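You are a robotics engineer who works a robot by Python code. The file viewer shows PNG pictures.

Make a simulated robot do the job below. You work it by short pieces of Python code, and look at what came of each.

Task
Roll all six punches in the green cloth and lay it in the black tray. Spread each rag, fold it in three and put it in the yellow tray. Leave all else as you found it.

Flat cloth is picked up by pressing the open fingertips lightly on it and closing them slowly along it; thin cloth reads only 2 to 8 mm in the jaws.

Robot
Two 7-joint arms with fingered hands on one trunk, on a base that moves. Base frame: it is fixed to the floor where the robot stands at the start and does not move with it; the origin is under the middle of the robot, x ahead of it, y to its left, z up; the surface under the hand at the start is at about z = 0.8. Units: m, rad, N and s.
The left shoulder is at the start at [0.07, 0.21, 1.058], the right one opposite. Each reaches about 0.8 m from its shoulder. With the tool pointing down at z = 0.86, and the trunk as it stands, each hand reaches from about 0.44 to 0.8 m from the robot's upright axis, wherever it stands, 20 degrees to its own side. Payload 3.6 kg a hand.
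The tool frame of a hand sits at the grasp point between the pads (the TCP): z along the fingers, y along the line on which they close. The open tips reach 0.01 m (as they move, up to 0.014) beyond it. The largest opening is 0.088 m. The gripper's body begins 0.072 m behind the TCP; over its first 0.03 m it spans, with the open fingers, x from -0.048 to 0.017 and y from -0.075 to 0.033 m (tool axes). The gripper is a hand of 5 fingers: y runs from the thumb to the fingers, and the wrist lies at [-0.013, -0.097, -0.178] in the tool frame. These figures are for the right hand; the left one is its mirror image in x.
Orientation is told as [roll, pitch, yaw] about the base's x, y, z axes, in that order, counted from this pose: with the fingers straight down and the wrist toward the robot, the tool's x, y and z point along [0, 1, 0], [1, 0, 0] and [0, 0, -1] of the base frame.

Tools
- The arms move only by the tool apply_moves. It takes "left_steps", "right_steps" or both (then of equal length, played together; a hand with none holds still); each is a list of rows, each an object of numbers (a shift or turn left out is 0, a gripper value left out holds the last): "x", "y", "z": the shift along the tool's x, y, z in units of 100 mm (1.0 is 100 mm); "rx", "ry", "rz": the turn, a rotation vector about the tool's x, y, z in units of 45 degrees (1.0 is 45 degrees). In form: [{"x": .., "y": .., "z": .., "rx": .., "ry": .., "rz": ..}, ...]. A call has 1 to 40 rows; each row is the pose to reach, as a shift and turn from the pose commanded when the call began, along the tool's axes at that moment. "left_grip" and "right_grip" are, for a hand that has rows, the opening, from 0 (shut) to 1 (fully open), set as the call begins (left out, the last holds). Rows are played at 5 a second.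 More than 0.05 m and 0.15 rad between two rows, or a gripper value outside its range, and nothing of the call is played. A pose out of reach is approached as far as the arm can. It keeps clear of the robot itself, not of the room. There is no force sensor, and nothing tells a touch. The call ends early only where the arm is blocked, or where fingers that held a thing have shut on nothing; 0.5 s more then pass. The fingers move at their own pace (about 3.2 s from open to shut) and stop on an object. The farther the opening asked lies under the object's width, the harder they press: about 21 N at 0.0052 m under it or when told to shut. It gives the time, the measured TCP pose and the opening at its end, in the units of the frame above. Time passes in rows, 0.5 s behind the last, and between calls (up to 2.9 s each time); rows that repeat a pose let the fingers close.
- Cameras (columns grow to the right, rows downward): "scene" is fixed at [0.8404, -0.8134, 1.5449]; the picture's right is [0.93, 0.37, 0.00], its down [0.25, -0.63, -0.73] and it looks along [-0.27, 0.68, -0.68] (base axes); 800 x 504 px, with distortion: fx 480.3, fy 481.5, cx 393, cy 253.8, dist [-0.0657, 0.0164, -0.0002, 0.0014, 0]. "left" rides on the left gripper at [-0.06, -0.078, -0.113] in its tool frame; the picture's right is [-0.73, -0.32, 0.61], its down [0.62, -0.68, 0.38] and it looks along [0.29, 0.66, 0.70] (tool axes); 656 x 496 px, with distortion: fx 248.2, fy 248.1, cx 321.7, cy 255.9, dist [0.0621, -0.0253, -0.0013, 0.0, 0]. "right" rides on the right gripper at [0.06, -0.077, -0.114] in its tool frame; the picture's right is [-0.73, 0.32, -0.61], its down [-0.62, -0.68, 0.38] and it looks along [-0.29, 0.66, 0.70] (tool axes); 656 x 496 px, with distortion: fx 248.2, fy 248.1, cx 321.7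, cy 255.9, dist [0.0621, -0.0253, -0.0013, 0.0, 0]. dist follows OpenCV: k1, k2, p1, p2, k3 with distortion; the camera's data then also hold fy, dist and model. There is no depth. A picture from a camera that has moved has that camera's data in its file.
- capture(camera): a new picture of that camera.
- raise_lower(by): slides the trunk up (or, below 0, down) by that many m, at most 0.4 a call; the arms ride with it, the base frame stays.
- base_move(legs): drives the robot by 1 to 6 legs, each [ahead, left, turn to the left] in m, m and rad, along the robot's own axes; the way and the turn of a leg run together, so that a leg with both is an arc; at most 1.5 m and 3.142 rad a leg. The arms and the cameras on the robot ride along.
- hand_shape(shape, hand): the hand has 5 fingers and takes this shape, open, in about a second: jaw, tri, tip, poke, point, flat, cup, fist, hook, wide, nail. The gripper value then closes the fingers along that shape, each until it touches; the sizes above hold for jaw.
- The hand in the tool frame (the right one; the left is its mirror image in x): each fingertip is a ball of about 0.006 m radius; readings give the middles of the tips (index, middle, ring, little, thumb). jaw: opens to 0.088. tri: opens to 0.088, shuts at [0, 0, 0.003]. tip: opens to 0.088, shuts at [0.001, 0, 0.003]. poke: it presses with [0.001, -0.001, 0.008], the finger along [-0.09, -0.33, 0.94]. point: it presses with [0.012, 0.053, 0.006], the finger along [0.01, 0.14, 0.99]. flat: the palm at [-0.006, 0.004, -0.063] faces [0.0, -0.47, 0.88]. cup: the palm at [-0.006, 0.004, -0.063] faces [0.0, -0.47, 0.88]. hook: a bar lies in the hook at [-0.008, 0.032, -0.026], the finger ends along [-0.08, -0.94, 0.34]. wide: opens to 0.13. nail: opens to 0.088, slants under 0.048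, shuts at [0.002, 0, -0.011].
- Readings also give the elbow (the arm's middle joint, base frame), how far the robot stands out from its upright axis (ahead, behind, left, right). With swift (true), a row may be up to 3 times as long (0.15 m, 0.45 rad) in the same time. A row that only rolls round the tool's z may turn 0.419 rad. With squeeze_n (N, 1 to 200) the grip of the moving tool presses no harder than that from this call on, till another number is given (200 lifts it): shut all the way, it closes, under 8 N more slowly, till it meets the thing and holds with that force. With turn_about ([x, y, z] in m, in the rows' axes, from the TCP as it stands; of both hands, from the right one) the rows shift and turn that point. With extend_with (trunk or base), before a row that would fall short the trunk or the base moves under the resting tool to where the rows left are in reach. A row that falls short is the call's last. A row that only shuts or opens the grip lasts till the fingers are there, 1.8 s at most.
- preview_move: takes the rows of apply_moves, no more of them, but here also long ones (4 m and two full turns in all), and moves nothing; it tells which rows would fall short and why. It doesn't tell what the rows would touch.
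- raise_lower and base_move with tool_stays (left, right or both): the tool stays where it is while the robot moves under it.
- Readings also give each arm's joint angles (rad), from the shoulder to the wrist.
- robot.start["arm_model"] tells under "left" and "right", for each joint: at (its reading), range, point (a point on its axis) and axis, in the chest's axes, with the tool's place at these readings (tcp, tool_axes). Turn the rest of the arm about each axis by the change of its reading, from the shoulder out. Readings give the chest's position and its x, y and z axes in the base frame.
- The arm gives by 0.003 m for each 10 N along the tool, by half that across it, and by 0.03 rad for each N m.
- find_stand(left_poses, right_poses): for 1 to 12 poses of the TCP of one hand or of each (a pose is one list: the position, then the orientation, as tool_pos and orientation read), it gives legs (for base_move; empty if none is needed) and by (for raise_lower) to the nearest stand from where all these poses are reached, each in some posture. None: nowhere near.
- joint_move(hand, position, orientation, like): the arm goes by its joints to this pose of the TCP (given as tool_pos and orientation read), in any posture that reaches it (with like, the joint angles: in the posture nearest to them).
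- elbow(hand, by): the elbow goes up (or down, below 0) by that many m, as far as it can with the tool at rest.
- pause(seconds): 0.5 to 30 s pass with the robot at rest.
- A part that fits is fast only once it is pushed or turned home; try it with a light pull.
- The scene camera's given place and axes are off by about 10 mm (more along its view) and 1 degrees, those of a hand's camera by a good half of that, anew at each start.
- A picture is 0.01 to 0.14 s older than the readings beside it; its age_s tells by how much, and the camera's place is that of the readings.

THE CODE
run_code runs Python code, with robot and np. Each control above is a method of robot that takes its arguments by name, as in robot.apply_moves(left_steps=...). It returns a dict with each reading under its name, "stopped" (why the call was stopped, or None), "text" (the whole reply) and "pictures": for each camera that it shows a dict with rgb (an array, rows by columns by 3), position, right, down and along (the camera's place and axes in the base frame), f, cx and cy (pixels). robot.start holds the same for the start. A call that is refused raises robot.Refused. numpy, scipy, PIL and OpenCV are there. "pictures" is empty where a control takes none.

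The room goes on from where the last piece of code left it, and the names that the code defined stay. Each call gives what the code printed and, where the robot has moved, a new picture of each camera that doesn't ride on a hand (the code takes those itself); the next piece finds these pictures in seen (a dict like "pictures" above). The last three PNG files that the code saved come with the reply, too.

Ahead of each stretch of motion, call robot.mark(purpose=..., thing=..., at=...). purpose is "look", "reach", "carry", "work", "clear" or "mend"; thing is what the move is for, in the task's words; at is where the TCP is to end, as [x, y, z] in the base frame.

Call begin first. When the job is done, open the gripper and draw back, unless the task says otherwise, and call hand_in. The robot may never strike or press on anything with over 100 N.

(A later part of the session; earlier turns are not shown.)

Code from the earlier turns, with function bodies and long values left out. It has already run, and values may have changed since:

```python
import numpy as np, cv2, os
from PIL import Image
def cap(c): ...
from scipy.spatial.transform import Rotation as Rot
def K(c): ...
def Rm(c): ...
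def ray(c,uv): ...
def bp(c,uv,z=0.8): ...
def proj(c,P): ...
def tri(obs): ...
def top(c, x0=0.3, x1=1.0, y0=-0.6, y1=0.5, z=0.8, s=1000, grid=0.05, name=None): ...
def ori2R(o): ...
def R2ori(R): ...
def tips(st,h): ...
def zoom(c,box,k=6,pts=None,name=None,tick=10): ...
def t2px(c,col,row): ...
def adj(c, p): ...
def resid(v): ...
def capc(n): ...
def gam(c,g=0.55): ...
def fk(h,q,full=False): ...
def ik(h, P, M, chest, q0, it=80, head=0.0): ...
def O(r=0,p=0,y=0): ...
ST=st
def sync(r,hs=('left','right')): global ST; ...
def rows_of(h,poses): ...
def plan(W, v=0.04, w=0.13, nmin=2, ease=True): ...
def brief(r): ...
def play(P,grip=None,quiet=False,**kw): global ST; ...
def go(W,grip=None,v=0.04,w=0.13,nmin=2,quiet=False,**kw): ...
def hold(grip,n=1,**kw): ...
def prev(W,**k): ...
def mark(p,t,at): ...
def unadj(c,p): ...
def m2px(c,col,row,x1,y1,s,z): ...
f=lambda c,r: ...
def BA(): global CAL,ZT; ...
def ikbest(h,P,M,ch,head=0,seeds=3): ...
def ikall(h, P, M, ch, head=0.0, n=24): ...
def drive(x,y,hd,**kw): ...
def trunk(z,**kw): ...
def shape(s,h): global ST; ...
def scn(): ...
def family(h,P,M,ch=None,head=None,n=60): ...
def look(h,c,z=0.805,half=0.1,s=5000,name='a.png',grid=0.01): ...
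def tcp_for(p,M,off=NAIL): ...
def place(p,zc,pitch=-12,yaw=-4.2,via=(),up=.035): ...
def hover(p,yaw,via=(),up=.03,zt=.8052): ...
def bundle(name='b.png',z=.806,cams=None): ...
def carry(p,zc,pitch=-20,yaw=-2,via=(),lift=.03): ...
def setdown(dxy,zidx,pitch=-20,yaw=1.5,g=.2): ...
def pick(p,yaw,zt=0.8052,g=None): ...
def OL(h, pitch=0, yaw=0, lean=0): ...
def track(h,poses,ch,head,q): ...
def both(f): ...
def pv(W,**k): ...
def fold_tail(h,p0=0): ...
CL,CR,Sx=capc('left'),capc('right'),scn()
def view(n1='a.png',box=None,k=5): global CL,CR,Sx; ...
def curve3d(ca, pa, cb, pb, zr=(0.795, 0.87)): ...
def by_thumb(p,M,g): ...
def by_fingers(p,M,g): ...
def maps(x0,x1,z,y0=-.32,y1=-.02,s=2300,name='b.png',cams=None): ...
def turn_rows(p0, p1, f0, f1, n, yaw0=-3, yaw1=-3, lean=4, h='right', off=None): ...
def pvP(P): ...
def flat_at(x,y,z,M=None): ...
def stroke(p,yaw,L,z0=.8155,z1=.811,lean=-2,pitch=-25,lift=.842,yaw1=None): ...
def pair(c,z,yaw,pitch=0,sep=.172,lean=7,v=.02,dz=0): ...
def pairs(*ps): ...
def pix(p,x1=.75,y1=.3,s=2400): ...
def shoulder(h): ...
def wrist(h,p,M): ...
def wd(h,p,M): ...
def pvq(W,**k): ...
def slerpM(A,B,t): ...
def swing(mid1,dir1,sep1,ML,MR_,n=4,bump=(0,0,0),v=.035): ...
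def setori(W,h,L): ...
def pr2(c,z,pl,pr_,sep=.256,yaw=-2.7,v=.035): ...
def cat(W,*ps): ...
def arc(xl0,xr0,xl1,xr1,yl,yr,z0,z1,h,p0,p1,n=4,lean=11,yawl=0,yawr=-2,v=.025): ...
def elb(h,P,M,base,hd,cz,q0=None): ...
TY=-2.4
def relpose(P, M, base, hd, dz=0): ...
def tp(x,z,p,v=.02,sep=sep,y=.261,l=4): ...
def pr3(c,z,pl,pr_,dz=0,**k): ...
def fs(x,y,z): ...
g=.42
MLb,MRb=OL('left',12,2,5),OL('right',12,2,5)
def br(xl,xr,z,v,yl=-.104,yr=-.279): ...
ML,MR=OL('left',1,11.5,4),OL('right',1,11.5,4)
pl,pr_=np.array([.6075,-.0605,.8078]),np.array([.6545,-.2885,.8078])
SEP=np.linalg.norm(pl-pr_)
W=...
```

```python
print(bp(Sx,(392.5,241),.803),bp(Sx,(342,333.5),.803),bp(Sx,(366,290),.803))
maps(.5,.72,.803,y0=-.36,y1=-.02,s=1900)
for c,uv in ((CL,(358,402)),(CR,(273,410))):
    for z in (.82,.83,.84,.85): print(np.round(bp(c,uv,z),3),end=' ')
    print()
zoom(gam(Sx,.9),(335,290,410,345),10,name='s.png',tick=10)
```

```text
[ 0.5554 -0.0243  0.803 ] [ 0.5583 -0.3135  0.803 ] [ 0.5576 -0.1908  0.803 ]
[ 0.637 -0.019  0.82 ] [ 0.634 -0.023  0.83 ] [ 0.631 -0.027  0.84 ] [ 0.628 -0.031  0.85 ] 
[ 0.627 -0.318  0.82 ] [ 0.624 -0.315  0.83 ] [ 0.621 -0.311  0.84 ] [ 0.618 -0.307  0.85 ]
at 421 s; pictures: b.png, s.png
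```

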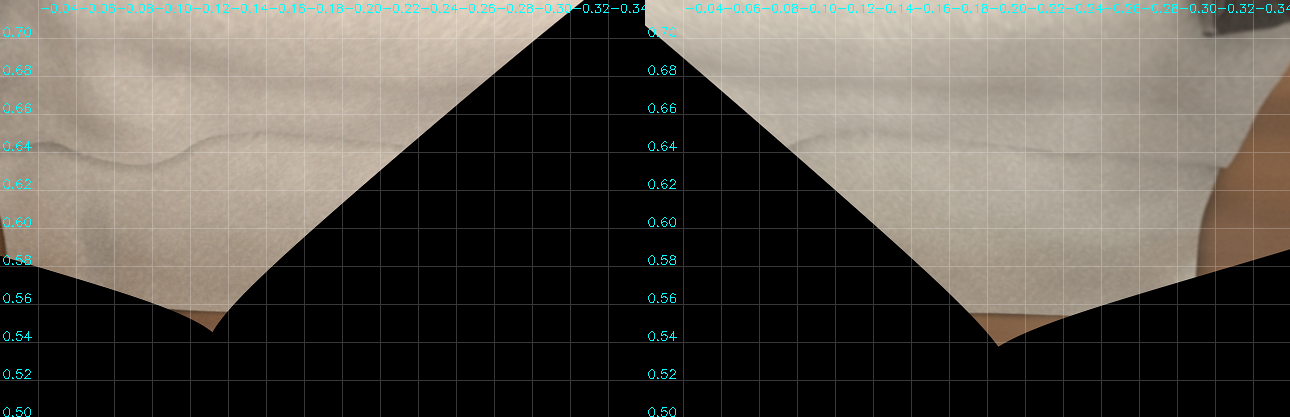

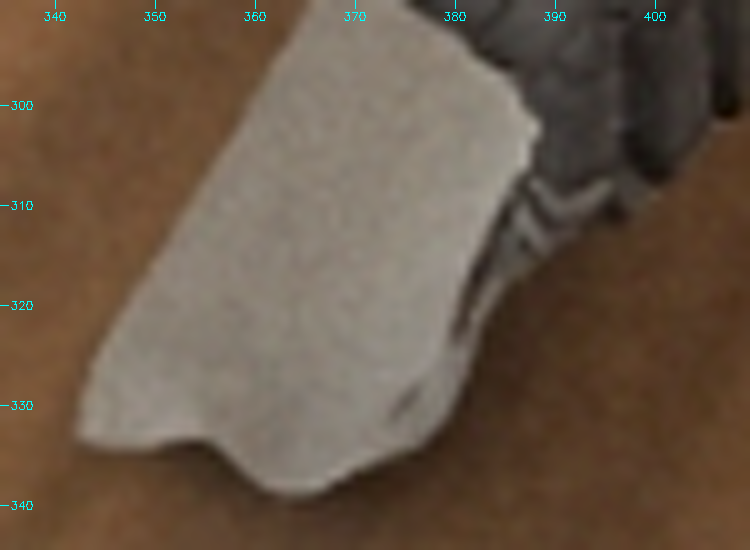

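```python
def q2(x,z,p,v=.018,l=7,y=-.168): return pr2((x,y),z,(p,0,l),(p,0,l),sep=SEP,yaw=0,v=v)
W=cat({},q2(.642,.903,-10),q2(.615,.889,-16),q2(.588,.868,-22),q2(.569,.842,-28),q2(.563,.823,-33,.012))
if pv(W):
    go(W,quiet=True)
    view(box=(300,220,460,370),k=5)
    Image.fromarray(top(gam(Sx,.9),.48,.72,-.36,.02,z=.81,s=2200,grid=.02)).save('b.png')
```

```text
10 ['every row is in reach']
at 425 s; pictures: scene, a.png, s.png, b.png
```

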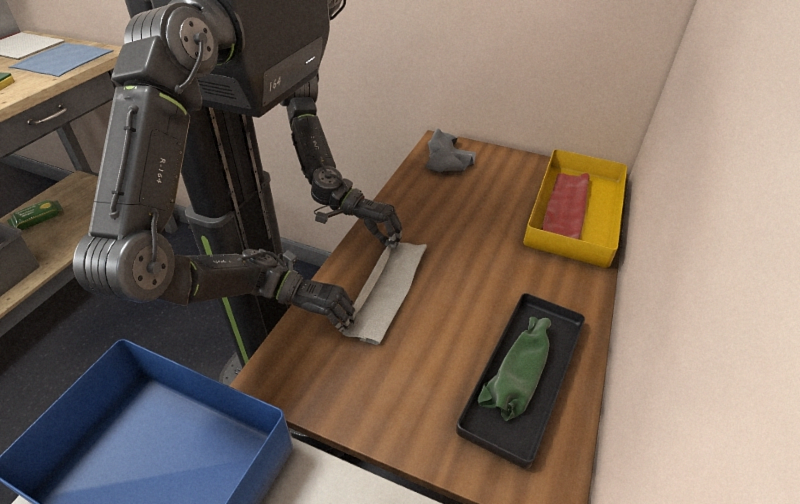

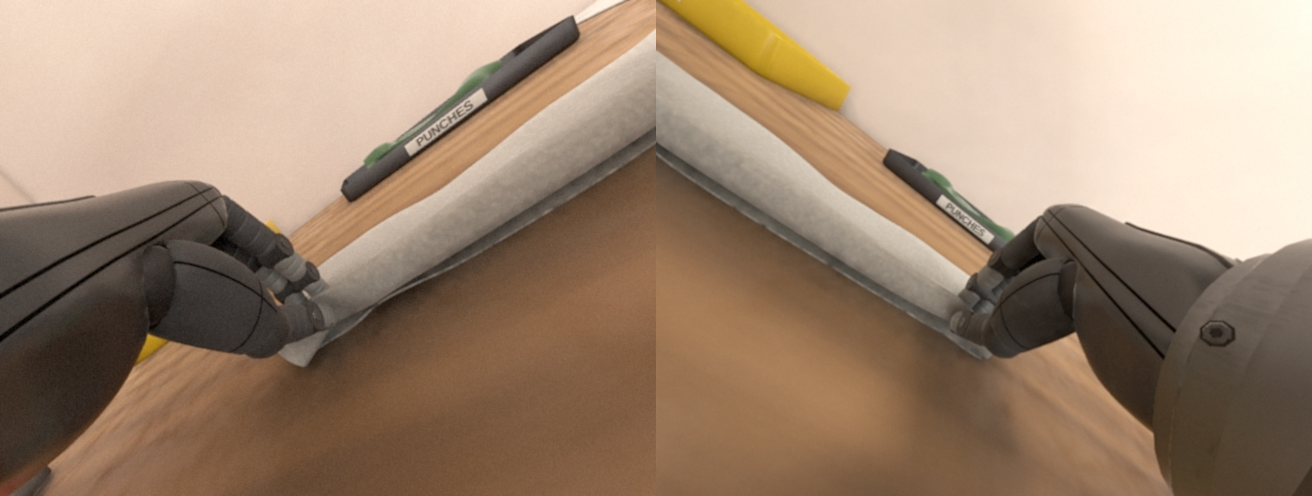

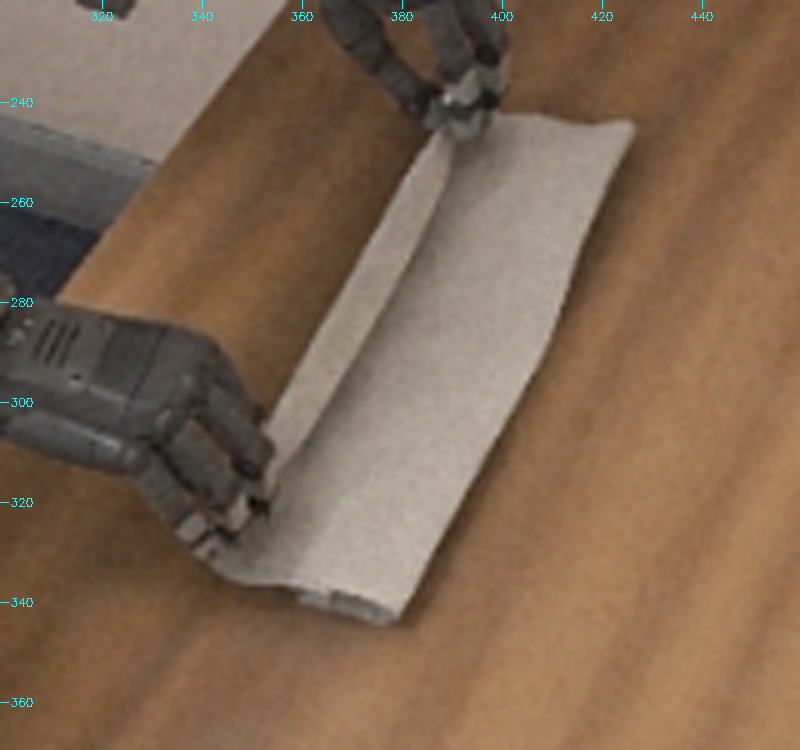

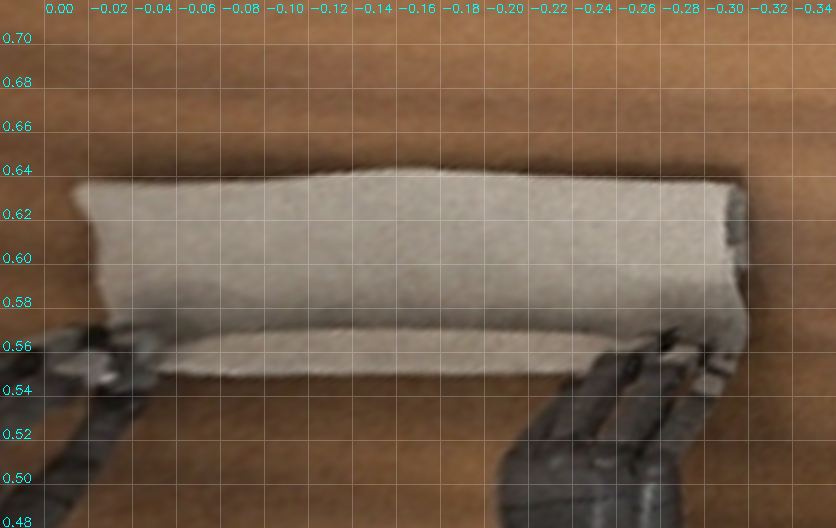

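```python
mark('clear','white rag',[.56,-.168,.85])
W=cat({},q2(.561,.827,-24,.006),q2(.560,.836,-12,.008))
go(W,grip={'left':.33,'right':.33},w=.09,quiet=True)
mark('reach','white rag',[.628,-.168,.81])
W=cat({},q2(.575,.857,-4,.025,l=5),q2(.622,.85,4,.025,l=4))
go(W)
view(box=(300,220,460,370),k=5)
maps(.5,.7,.81,y0=-.34,y1=0,s=1900)
```

```text
t=428.8 stopped=None
 l [ 0.6221 -0.0518  0.8496] ori[-4.   3.9  0.1] w=0.0299 el[0.3  0.15 1.02] q[-0.21  0.14 -0.6   1.98 -0.32 -1.24  0.72]
 r [ 0.6216 -0.2842  0.8498] ori[4.3 3.8 0.1] w=0.0293 el[ 0.43 -0.55  1.17] q[ 0.7   1.   -1.64  2.07  0.06 -0.98  1.58] 
 chest [0.2658, -0.0844, 1.3199] base [0.2652, -0.0839, -0.045]
at 429 s; pictures: scene, a.png, s.png, b.png
```

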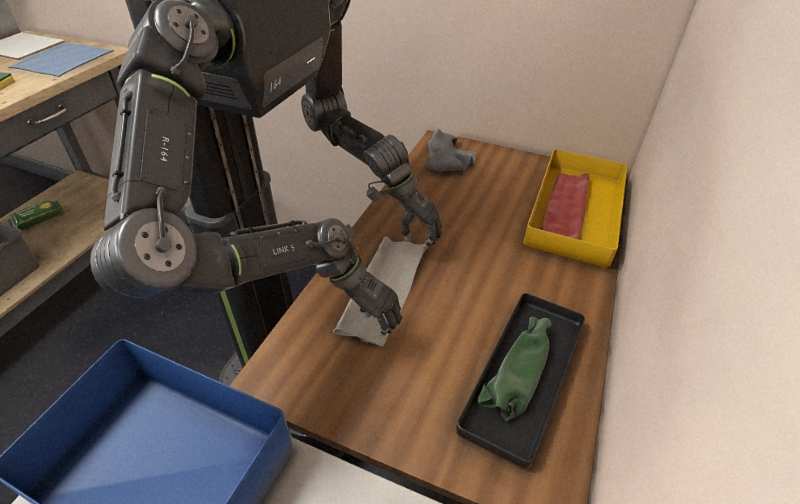

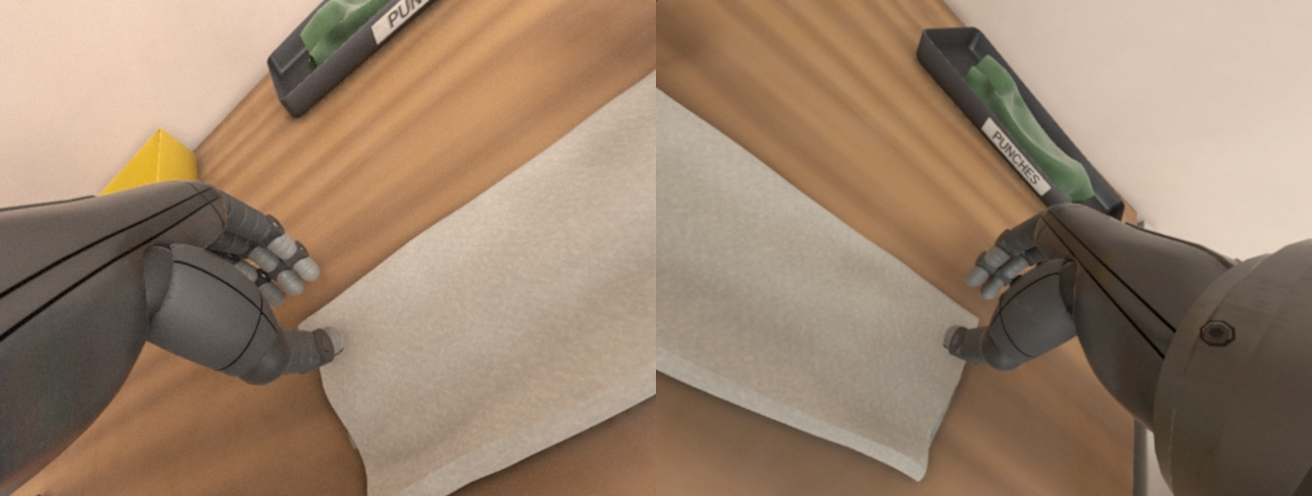

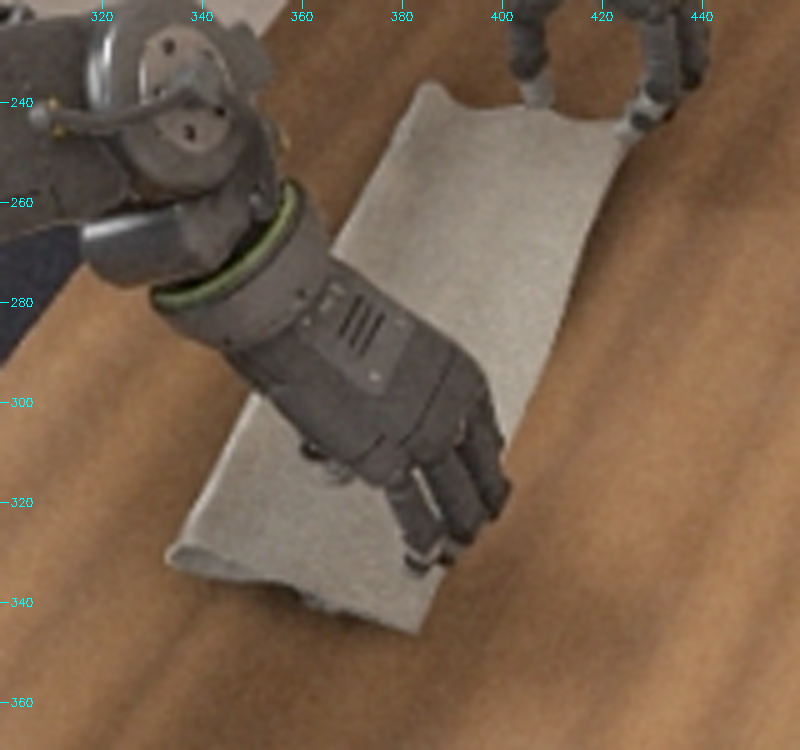

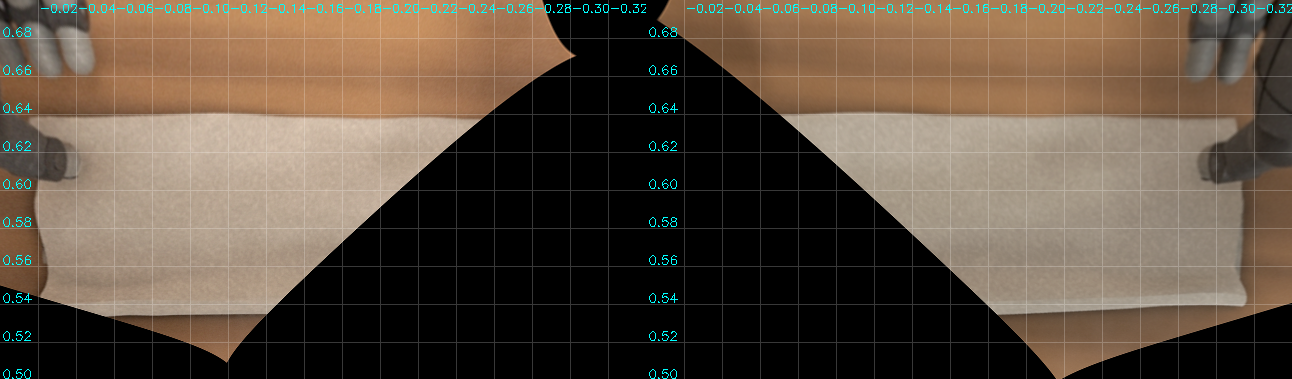

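```python
SEP=.232
W=cat({},q2(.6235,.823,3,.02,l=4,y=-.165),q2(.6235,.8085,3,.007,l=4,y=-.165))
go(W,grip={'left':.36,'right':.36},quiet=True)
hold({'left':0,'right':0},2,squeeze_n=9,quiet=True)
mark('carry','white rag',[.96,.26,.83])
W=cat({},q2(.622,.828,3,.012,l=5,y=-.165),q2(.612,.87,0,.02,l=6,y=-.165),q2(.612,.92,-2,.025,l=7,y=-.165))
go(W)
view(box=(300,200,460,370),k=5)
```

```text
t=434.6 stopped=None
 l [ 0.6126 -0.0493  0.9193] ori[-6.8 -1.9  0.1] w=0.0000 el[0.3  0.18 1.02] q[-0.22  0.24 -0.67  2.24 -0.34 -1.34  0.78]
 r [ 0.6109 -0.2812  0.9202] ori[ 6.9 -2.   0. ] w=0.0000 el[ 0.41 -0.57  1.2 ] q[ 0.7   1.14 -1.6   2.32 -0.01 -1.05  1.62] 
 chest [0.2655, -0.0844, 1.3199] base [0.2652, -0.0839, -0.045]
at 435 s; pictures: scene, a.png, s.png
```

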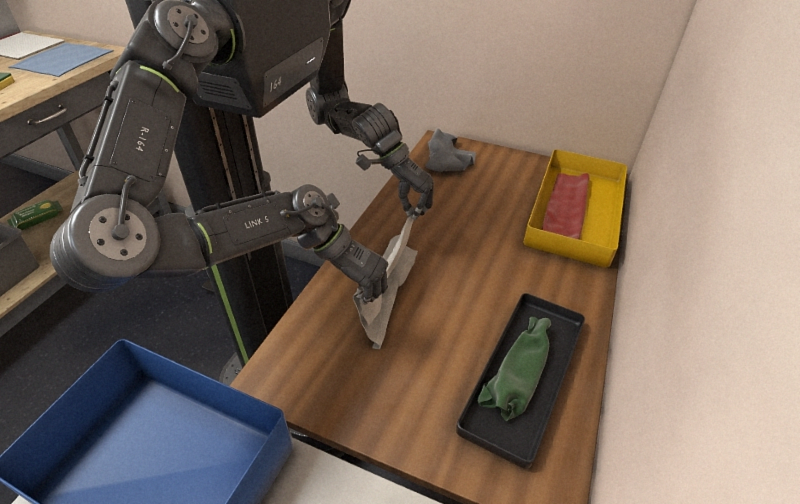

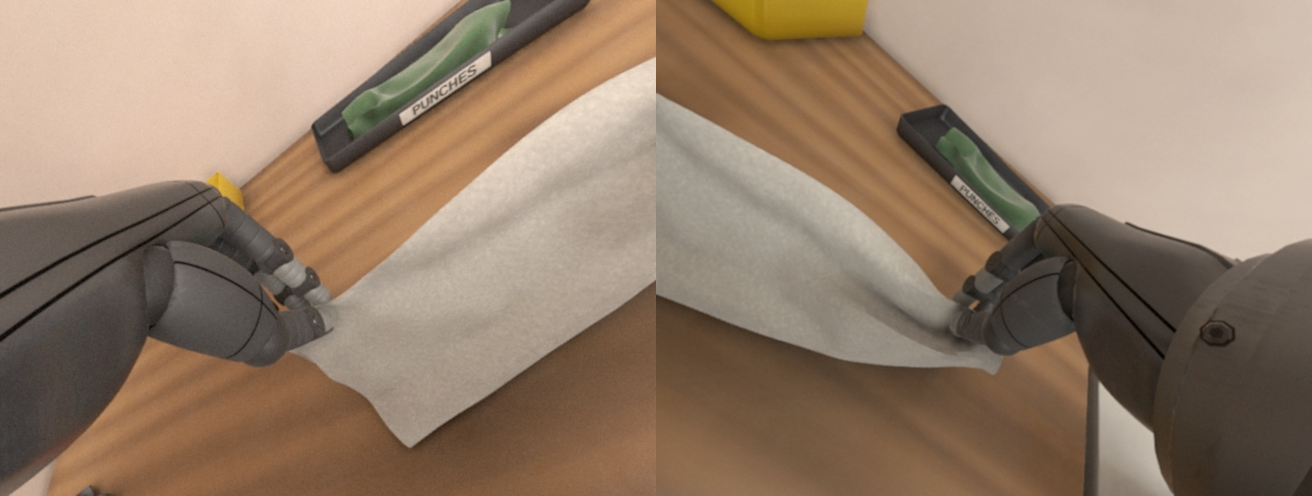

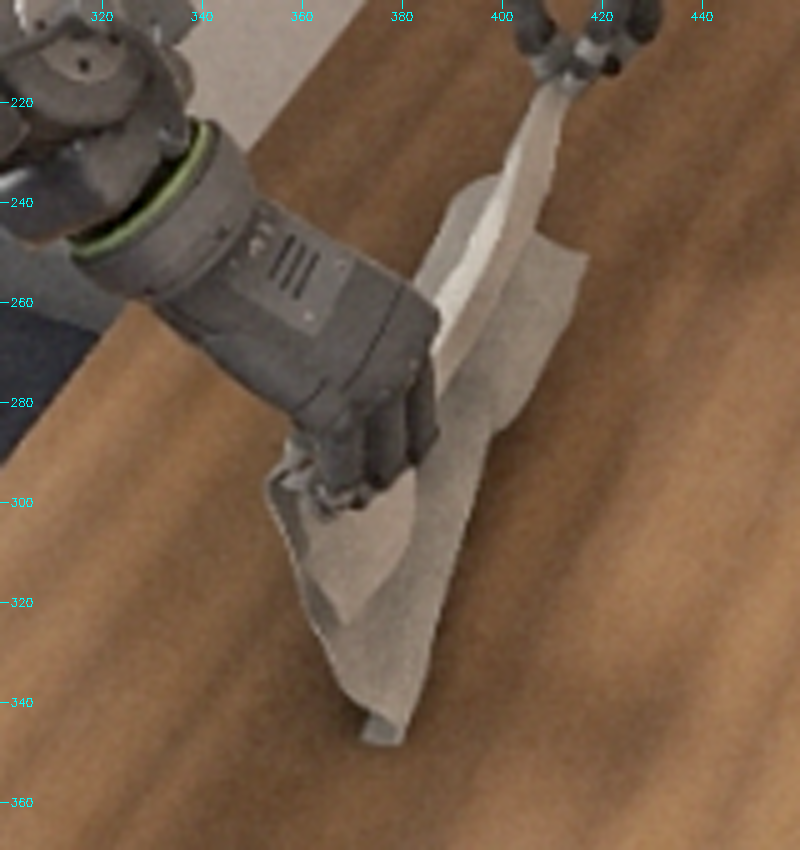

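```python
BT,HT=(.38,-.04),12
hov=pr2((.985,.261),1.03,(-10,TY,4),(-10,TY,4),sep=SEP,yaw=TY)
E={h:relpose(hov[h][0],hov[h][1],BT,HT,-.095)+(.035,) for h in hov}
print([np.round(E[h][0],3) for h in E])
W=cat({},pr2((.66,-.15),.98,(-6,-2,7),(-6,-2,7),sep=SEP,yaw=-2,v=.03),pr2((.78,-.06),1.085,(-10,-9,6),(-10,-9,6),sep=SEP,yaw=-9,v=.035),E)
if pv(W):
    mark('mend','white rag',[.97,.261,.835])
    go(W)
    el=np.array(ST['left_elbow']);bx,by,bh=ST['robot x, y, heading']
    print('elbow after drive',Rot.from_euler('z',np.radians(HT)-bh).apply(el-[bx,by,0])+[*BT,0])
    view(box=(480,80,660,280),k=4)
```

```text
[array([0.96 , 0.166, 1.125]), array([ 0.893, -0.056,  1.125])]
15 ["left hand would fall short: row 5, 6, 7, 8, 9, 10, 11, 12, 13, 14, 15 (row 5: the arm would meet the robot's body; short by 0.027 m and 0.017 rad; another posture of the arm reaches the last pose; with extend_with the robot looks for a place from which the rows are in reach)"]
at 436 s; pictures: scene
```

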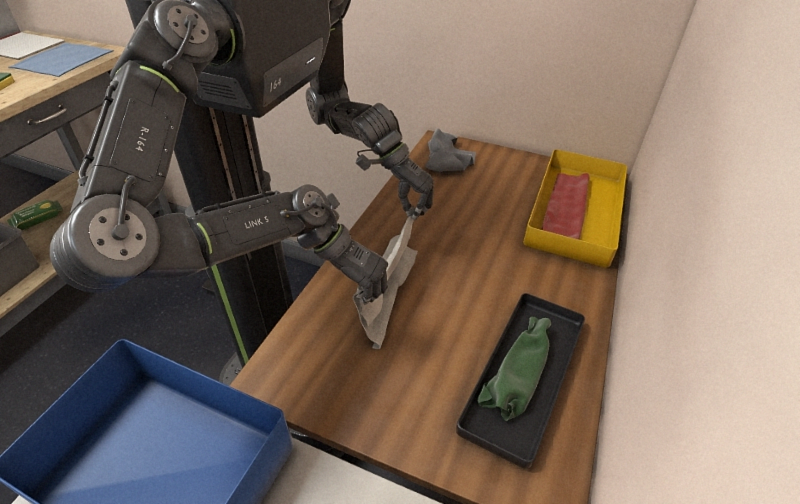

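```python
for a,b in [(((.69,-.12),.965,12),((.82,-.02),1.06,9)),(((.68,-.10),.97,16),((.82,-.02),1.06,10)),(((.70,-.10),.955,12),((.83,-.02),1.04,9))]:
    W=cat({},pr2(a[0],a[1],(-8,-5,a[2]),(-8,-4,8),sep=SEP,yaw=-4,v=.03),pr2(b[0],b[1],(-12,-11,b[2]),(-10,-11,6),sep=SEP,yaw=-11,v=.035),E)
    ok=pvq(W);print(ok)
    if ok[0]:break
if ok[0]:
    mark('mend','white rag',[.97,.261,.835])
    go(W)
    el=np.array(ST['left_elbow']);bx,by,bh=ST['robot x, y, heading']
    print('elbow after drive',Rot.from_euler('z',np.radians(HT)-bh).apply(el-[bx,by,0])+[*BT,0])
    view(box=(480,80,660,280),k=4)
```

```text
(True, 15, 'every row is in reach')
t=440.3 stopped=None
 l [0.9595 0.1652 1.1257] ori[ -3.8 -10.  -17.2] w=0.0000 el[0.57 0.26 1.17] q[ 0.88  0.54 -0.33  1.32  0.81 -1.24 -0.07]
 r [ 0.8918 -0.0564  1.1259] ori[  4.2 -10.2 -17.1] w=0.0000 el[ 0.63 -0.3   1.35] q[ 1.7   0.05 -1.86  1.35  0.9  -1.3   1.76] 
 chest [0.2689, -0.0822, 1.3193] base [0.2652, -0.0839, -0.045]
elbow after drive [0.593  0.3718 1.17  ]
at 441 s; pictures: scene, a.png, s.png
```

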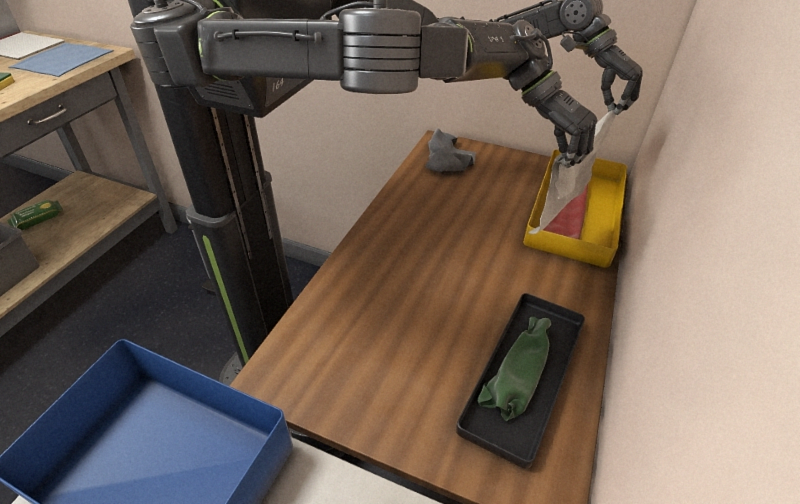

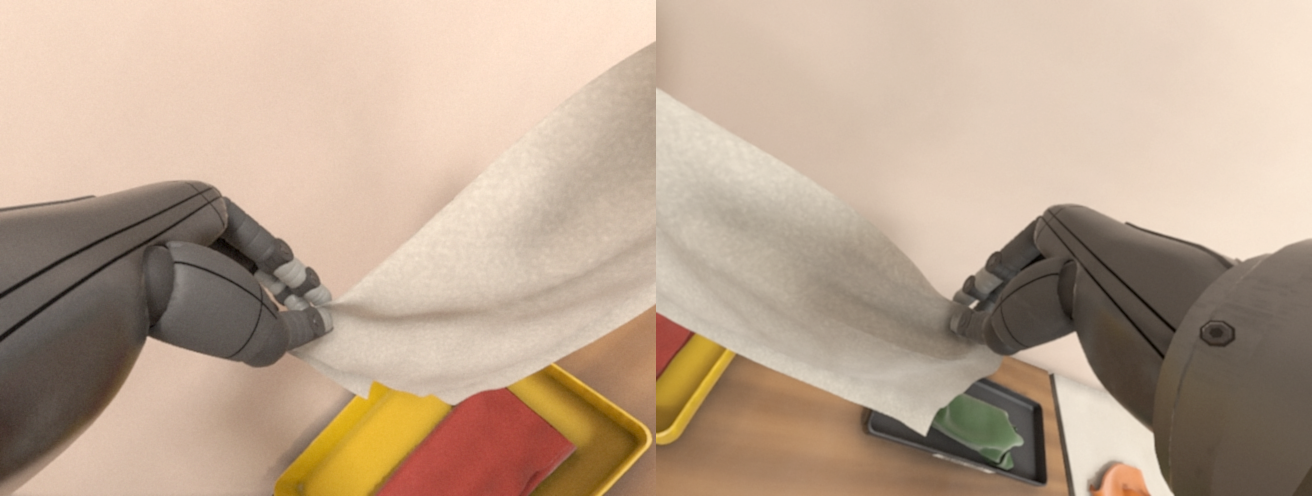

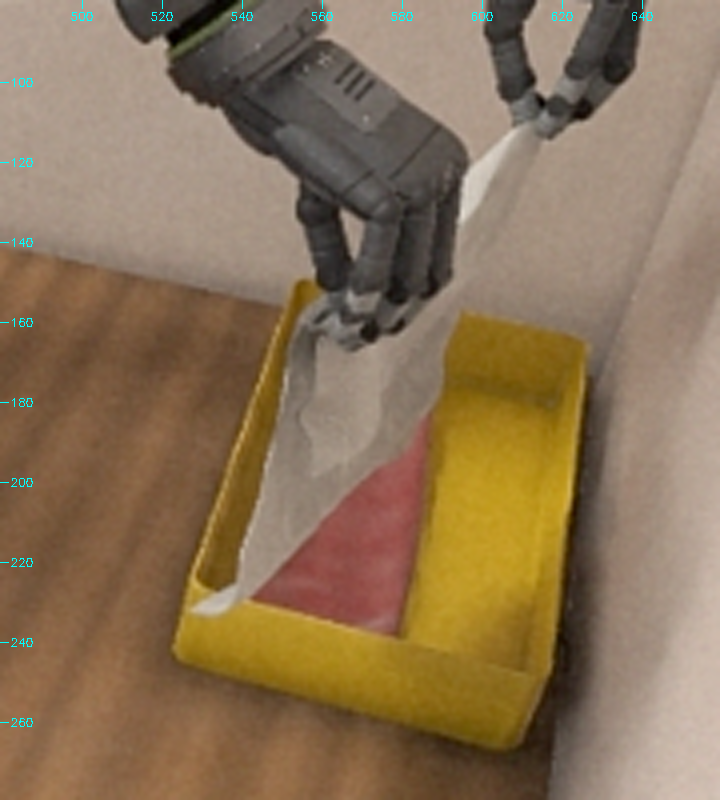

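```python
drive(.38,-.04,12)
trunk(1.225);brief(ST)
```

```text
t=443.9 stopped=None
 l [0.9912 0.3716 1.1263] ori[ -3.8 -10.1  -2.9] w=0.0000 el[0.6  0.37 1.17] q[ 0.88  0.54 -0.33  1.31  0.81 -1.24 -0.07]
 r [0.9798 0.1402 1.1262] ori[  4.1 -10.   -2.8] w=0.0000 el[ 0.79 -0.16  1.35] q[ 1.7   0.05 -1.86  1.35  0.9  -1.3   1.75] 
 chest [0.3827, -0.0387, 1.3193] base [0.3773, -0.0396, 0.2]
t=445.7 stopped=None
 l [0.9916 0.3719 1.0325] ori[ -3.8 -10.1  -2.9] w=0.0000 el[0.6  0.37 1.08] q[ 0.88  0.54 -0.33  1.31  0.81 -1.24 -0.07]
 r [0.98   0.1407 1.0324] ori[  4.1 -10.   -2.7] w=0.0000 el[ 0.79 -0.16  1.25] q[ 1.7   0.05 -1.86  1.34  0.91 -1.3   1.75] 
 chest [0.3826, -0.0384, 1.2247] base [0.3773, -0.0396, 0.2]
at 446 s; pictures: scene
```

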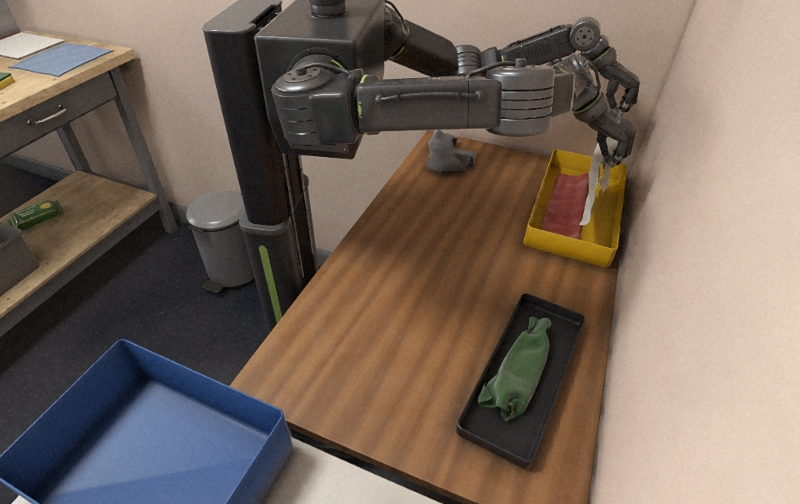

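```python
view(box=(520,110,650,270),k=6)
zoom(gam(CR,.9),(150,300,370,496),4,name='b.png',tick=20)
```

```text
at 446 s; pictures: a.png, s.png, b.png
```

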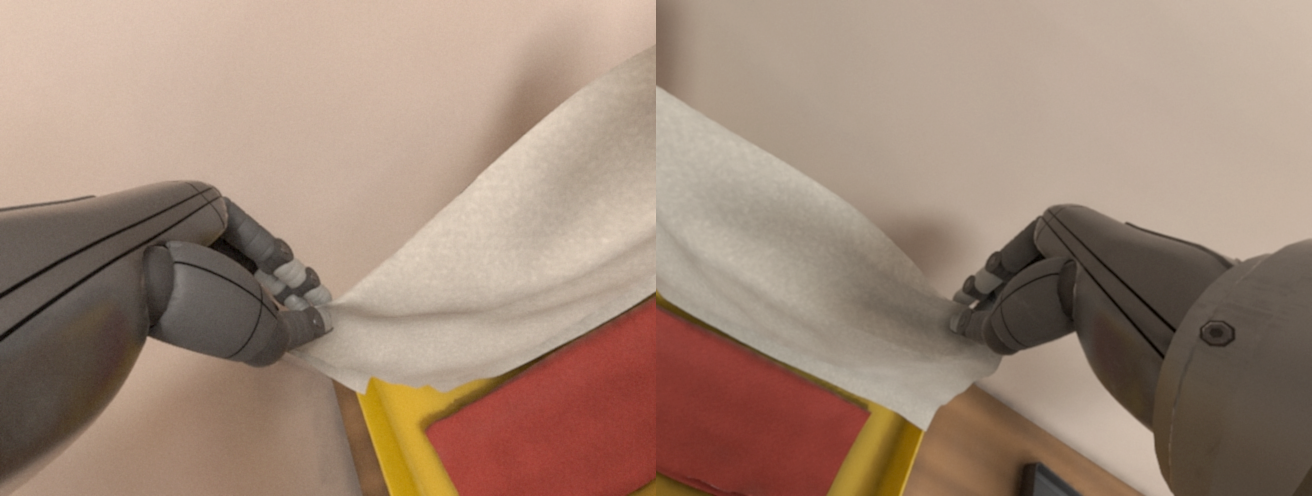

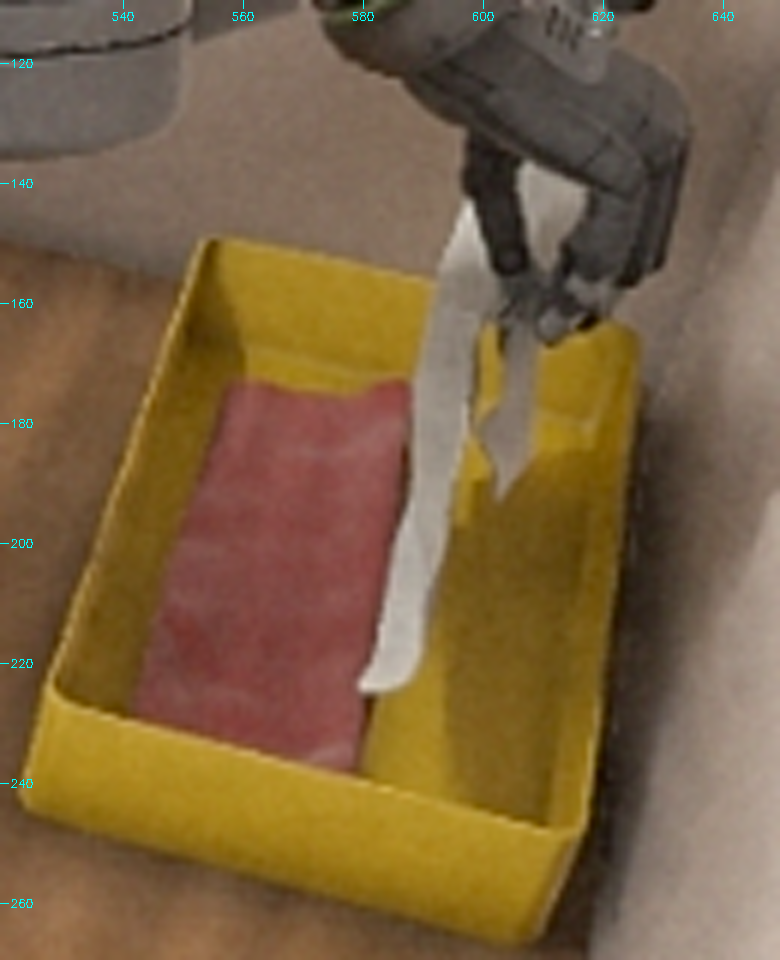

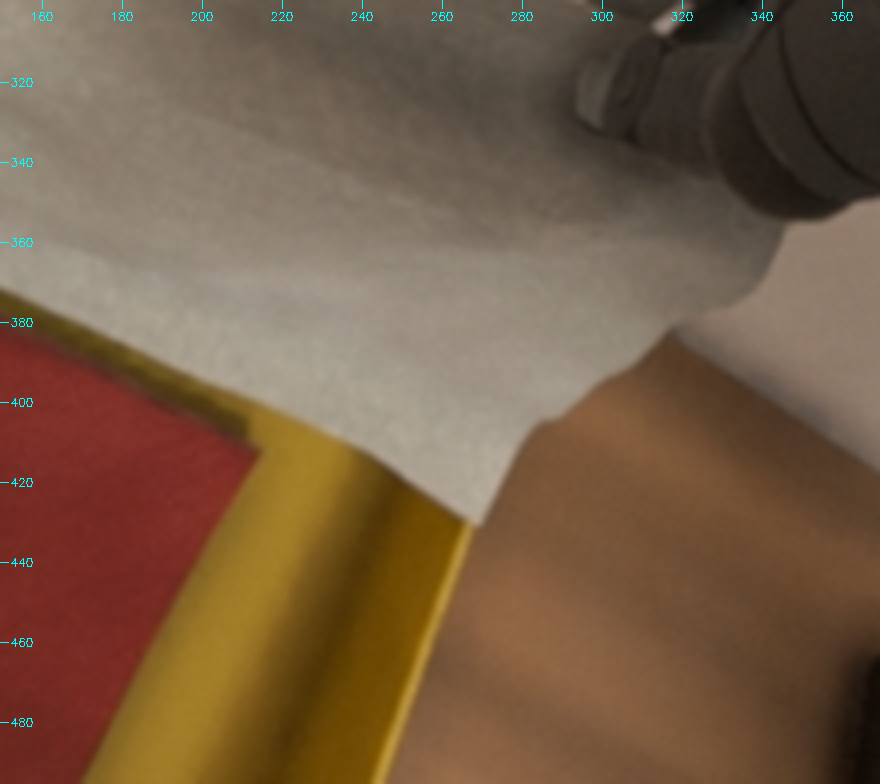

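```python
print('corner R',tri([(Sx,(579.5,224)),(CR,(269,431))]))
def ray_y(c,uv,y):
    p0=c['position'];p1=bp(c,uv,.8);t=(y-p0[1])/(p1[1]-p0[1]);return np.round(p0+t*(p1-p0),3)
for y in (.10,.11,.12): print('flap tip',ray_y(Sx,(602.5,193),y),'bend',ray_y(Sx,(588,222),y))
print('corner L',[ray_y(CL,(366,393),y) for y in (.395,.405,.415,.425)])
print('mid bottom',curve3d(CL,[(470,392),(520,372),(580,338),(640,302)],CR,[(0,305),(60,332),(150,371),(240,411)],(.8,.95)))
print('top',curve3d(CL,[(430,226),(500,158),(580,90),(640,55)],CR,[(0,88),(80,132),(170,185),(230,236),(290,298)],(.98,1.1)))
```

```text
corner R (array([0.9524, 0.0809, 0.8917]), [array([-0.3,  0. ]), array([ 0.3, -0.9])])
flap tip [0.979 0.1   0.969] bend [0.971 0.1   0.888]
flap tip [0.98  0.11  0.963] bend [0.972 0.11  0.881]
flap tip [0.982 0.12  0.956] bend [0.974 0.12  0.874]
corner L [array([0.973, 0.395, 0.954]), array([0.983, 0.405, 0.93 ]), array([0.994, 0.415, 0.906]), array([1.004, 0.425, 0.881])]
mid bottom [[ 0.9845  0.3519  0.8    20.3457]
 [ 0.9714  0.3047  0.8286  0.0971]
 [ 0.9636  0.2589  0.8587  0.0856]
 [ 0.9588  0.2222  0.8778  0.0948]]
top [[0.9775 0.3056 1.0382 1.6308]
 [0.9765 0.274  1.045  0.2438]
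 [0.9935 0.2253 1.0298 0.1544]
 [0.9939 0.1961 1.0229 0.1479]]
at 446 s; pictures: none, as the robot has not moved
```

```python
view()
def enh(c,lo=90,hi=235):
    d=dict(c);d['rgb']=np.clip((c['rgb'].astype(float)-lo)*255/(hi-lo),0,255).astype(np.uint8);return d
zoom(enh(CL),(270,130,656,430),3,name='a.png',tick=20)
zoom(enh(CR,50,200),(0,130,386,450),3,name='b.png',tick=20)
for uv in [(452,392),(378,378),(366,393)]:
    print(uv,[np.round(bp(CL,uv,z),3) for z in (.83,.85,.88,.92,.95)])
```

```text
(452, 392) [array([0.984, 0.363, 0.83 ]), array([0.978, 0.361, 0.85 ]), array([0.97 , 0.357, 0.88 ]), array([0.959, 0.352, 0.92 ]), array([0.95 , 0.348, 0.95 ])]
(378, 378) [array([1.032, 0.425, 0.83 ]), array([1.023, 0.418, 0.85 ]), array([1.01 , 0.408, 0.88 ]), array([0.992, 0.394, 0.92 ]), array([0.978, 0.384, 0.95 ])]
(366, 393) [array([1.026, 0.446, 0.83 ]), array([1.017, 0.438, 0.85 ]), array([1.004, 0.425, 0.88 ]), array([0.987, 0.409, 0.92 ]), array([0.975, 0.397, 0.95 ])]
at 446 s; pictures: a.png, b.png
```

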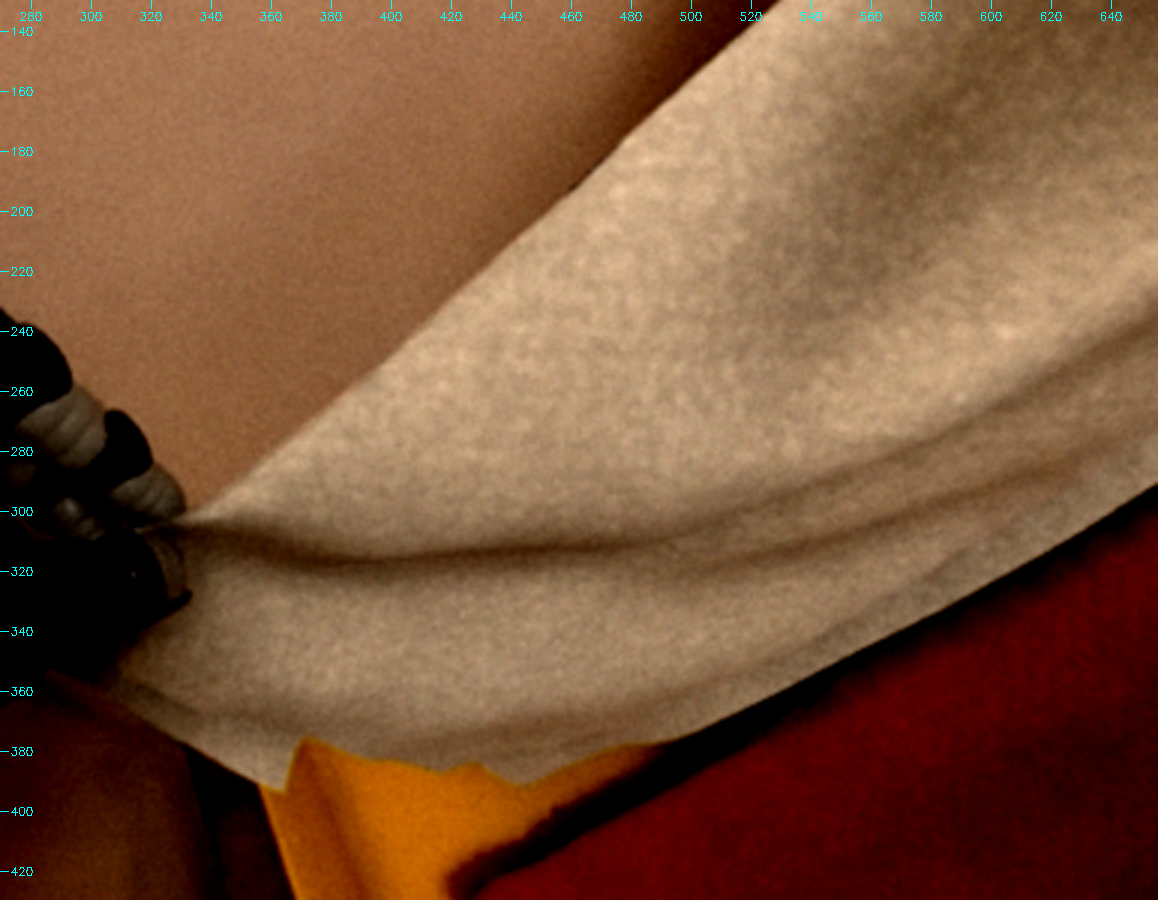

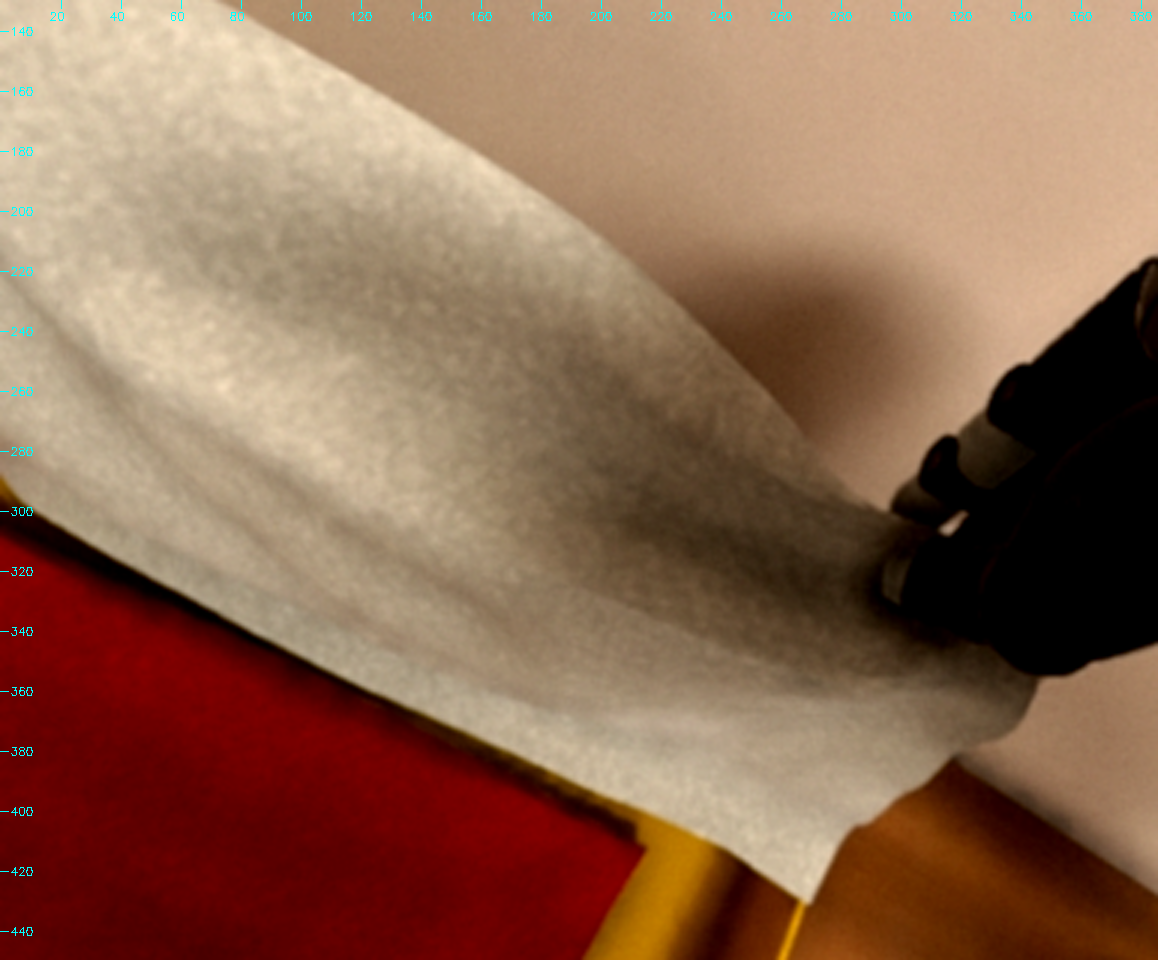

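```python
def t2(x,zl,zr,p,v=.016,dxr=0,y=.262,l=4,pr_=None):
    dz=zl-zr;s=np.sqrt(SEP**2-dz**2-dxr**2)
    q=pr2((x,y),zl,(p,TY,l),(p if pr_ is None else pr_,TY,l),sep=s,yaw=TY,v=v)
    q['right']=(q['right'][0]+[dxr,0,-dz],)+q['right'][1:];return q
W=cat({},t2(1.003,1.008,.975,-14,.014),t2(.975,.992,.959,-12,.012),t2(.94,.968,.936,-10,.014),t2(.897,.922,.899,-6,.016))
W2=cat(W,t2(.905,.908,.895,-2),t2(.935,.89,.878,3),t2(.962,.862,.854,8,dxr=-.008))
print(pvq(W2))
if pv(W):
    go(W)
    view(box=(520,110,650,270),k=6)
```

```text
(True, 21, 'every row is in reach')
15 ['every row is in reach']
t=449.9 stopped=None
 l [0.9012 0.3771 0.9206] ori[-4.1 -5.7 -2.5] w=0.0000 el[0.5  0.39 1.02] q[ 0.47  0.67 -0.25  1.58  0.83 -1.13 -0.02]
 r [0.8919 0.1463 0.8982] ori[ 4.  -5.9 -2.3] w=0.0000 el[ 0.78 -0.14  1.18] q[ 1.46 -0.   -1.97  1.47  0.72 -1.34  2.02] 
 chest [0.3822, -0.038, 1.226] base [0.3773, -0.0396, 0.2]
at 450 s; pictures: scene, a.png, s.png
```

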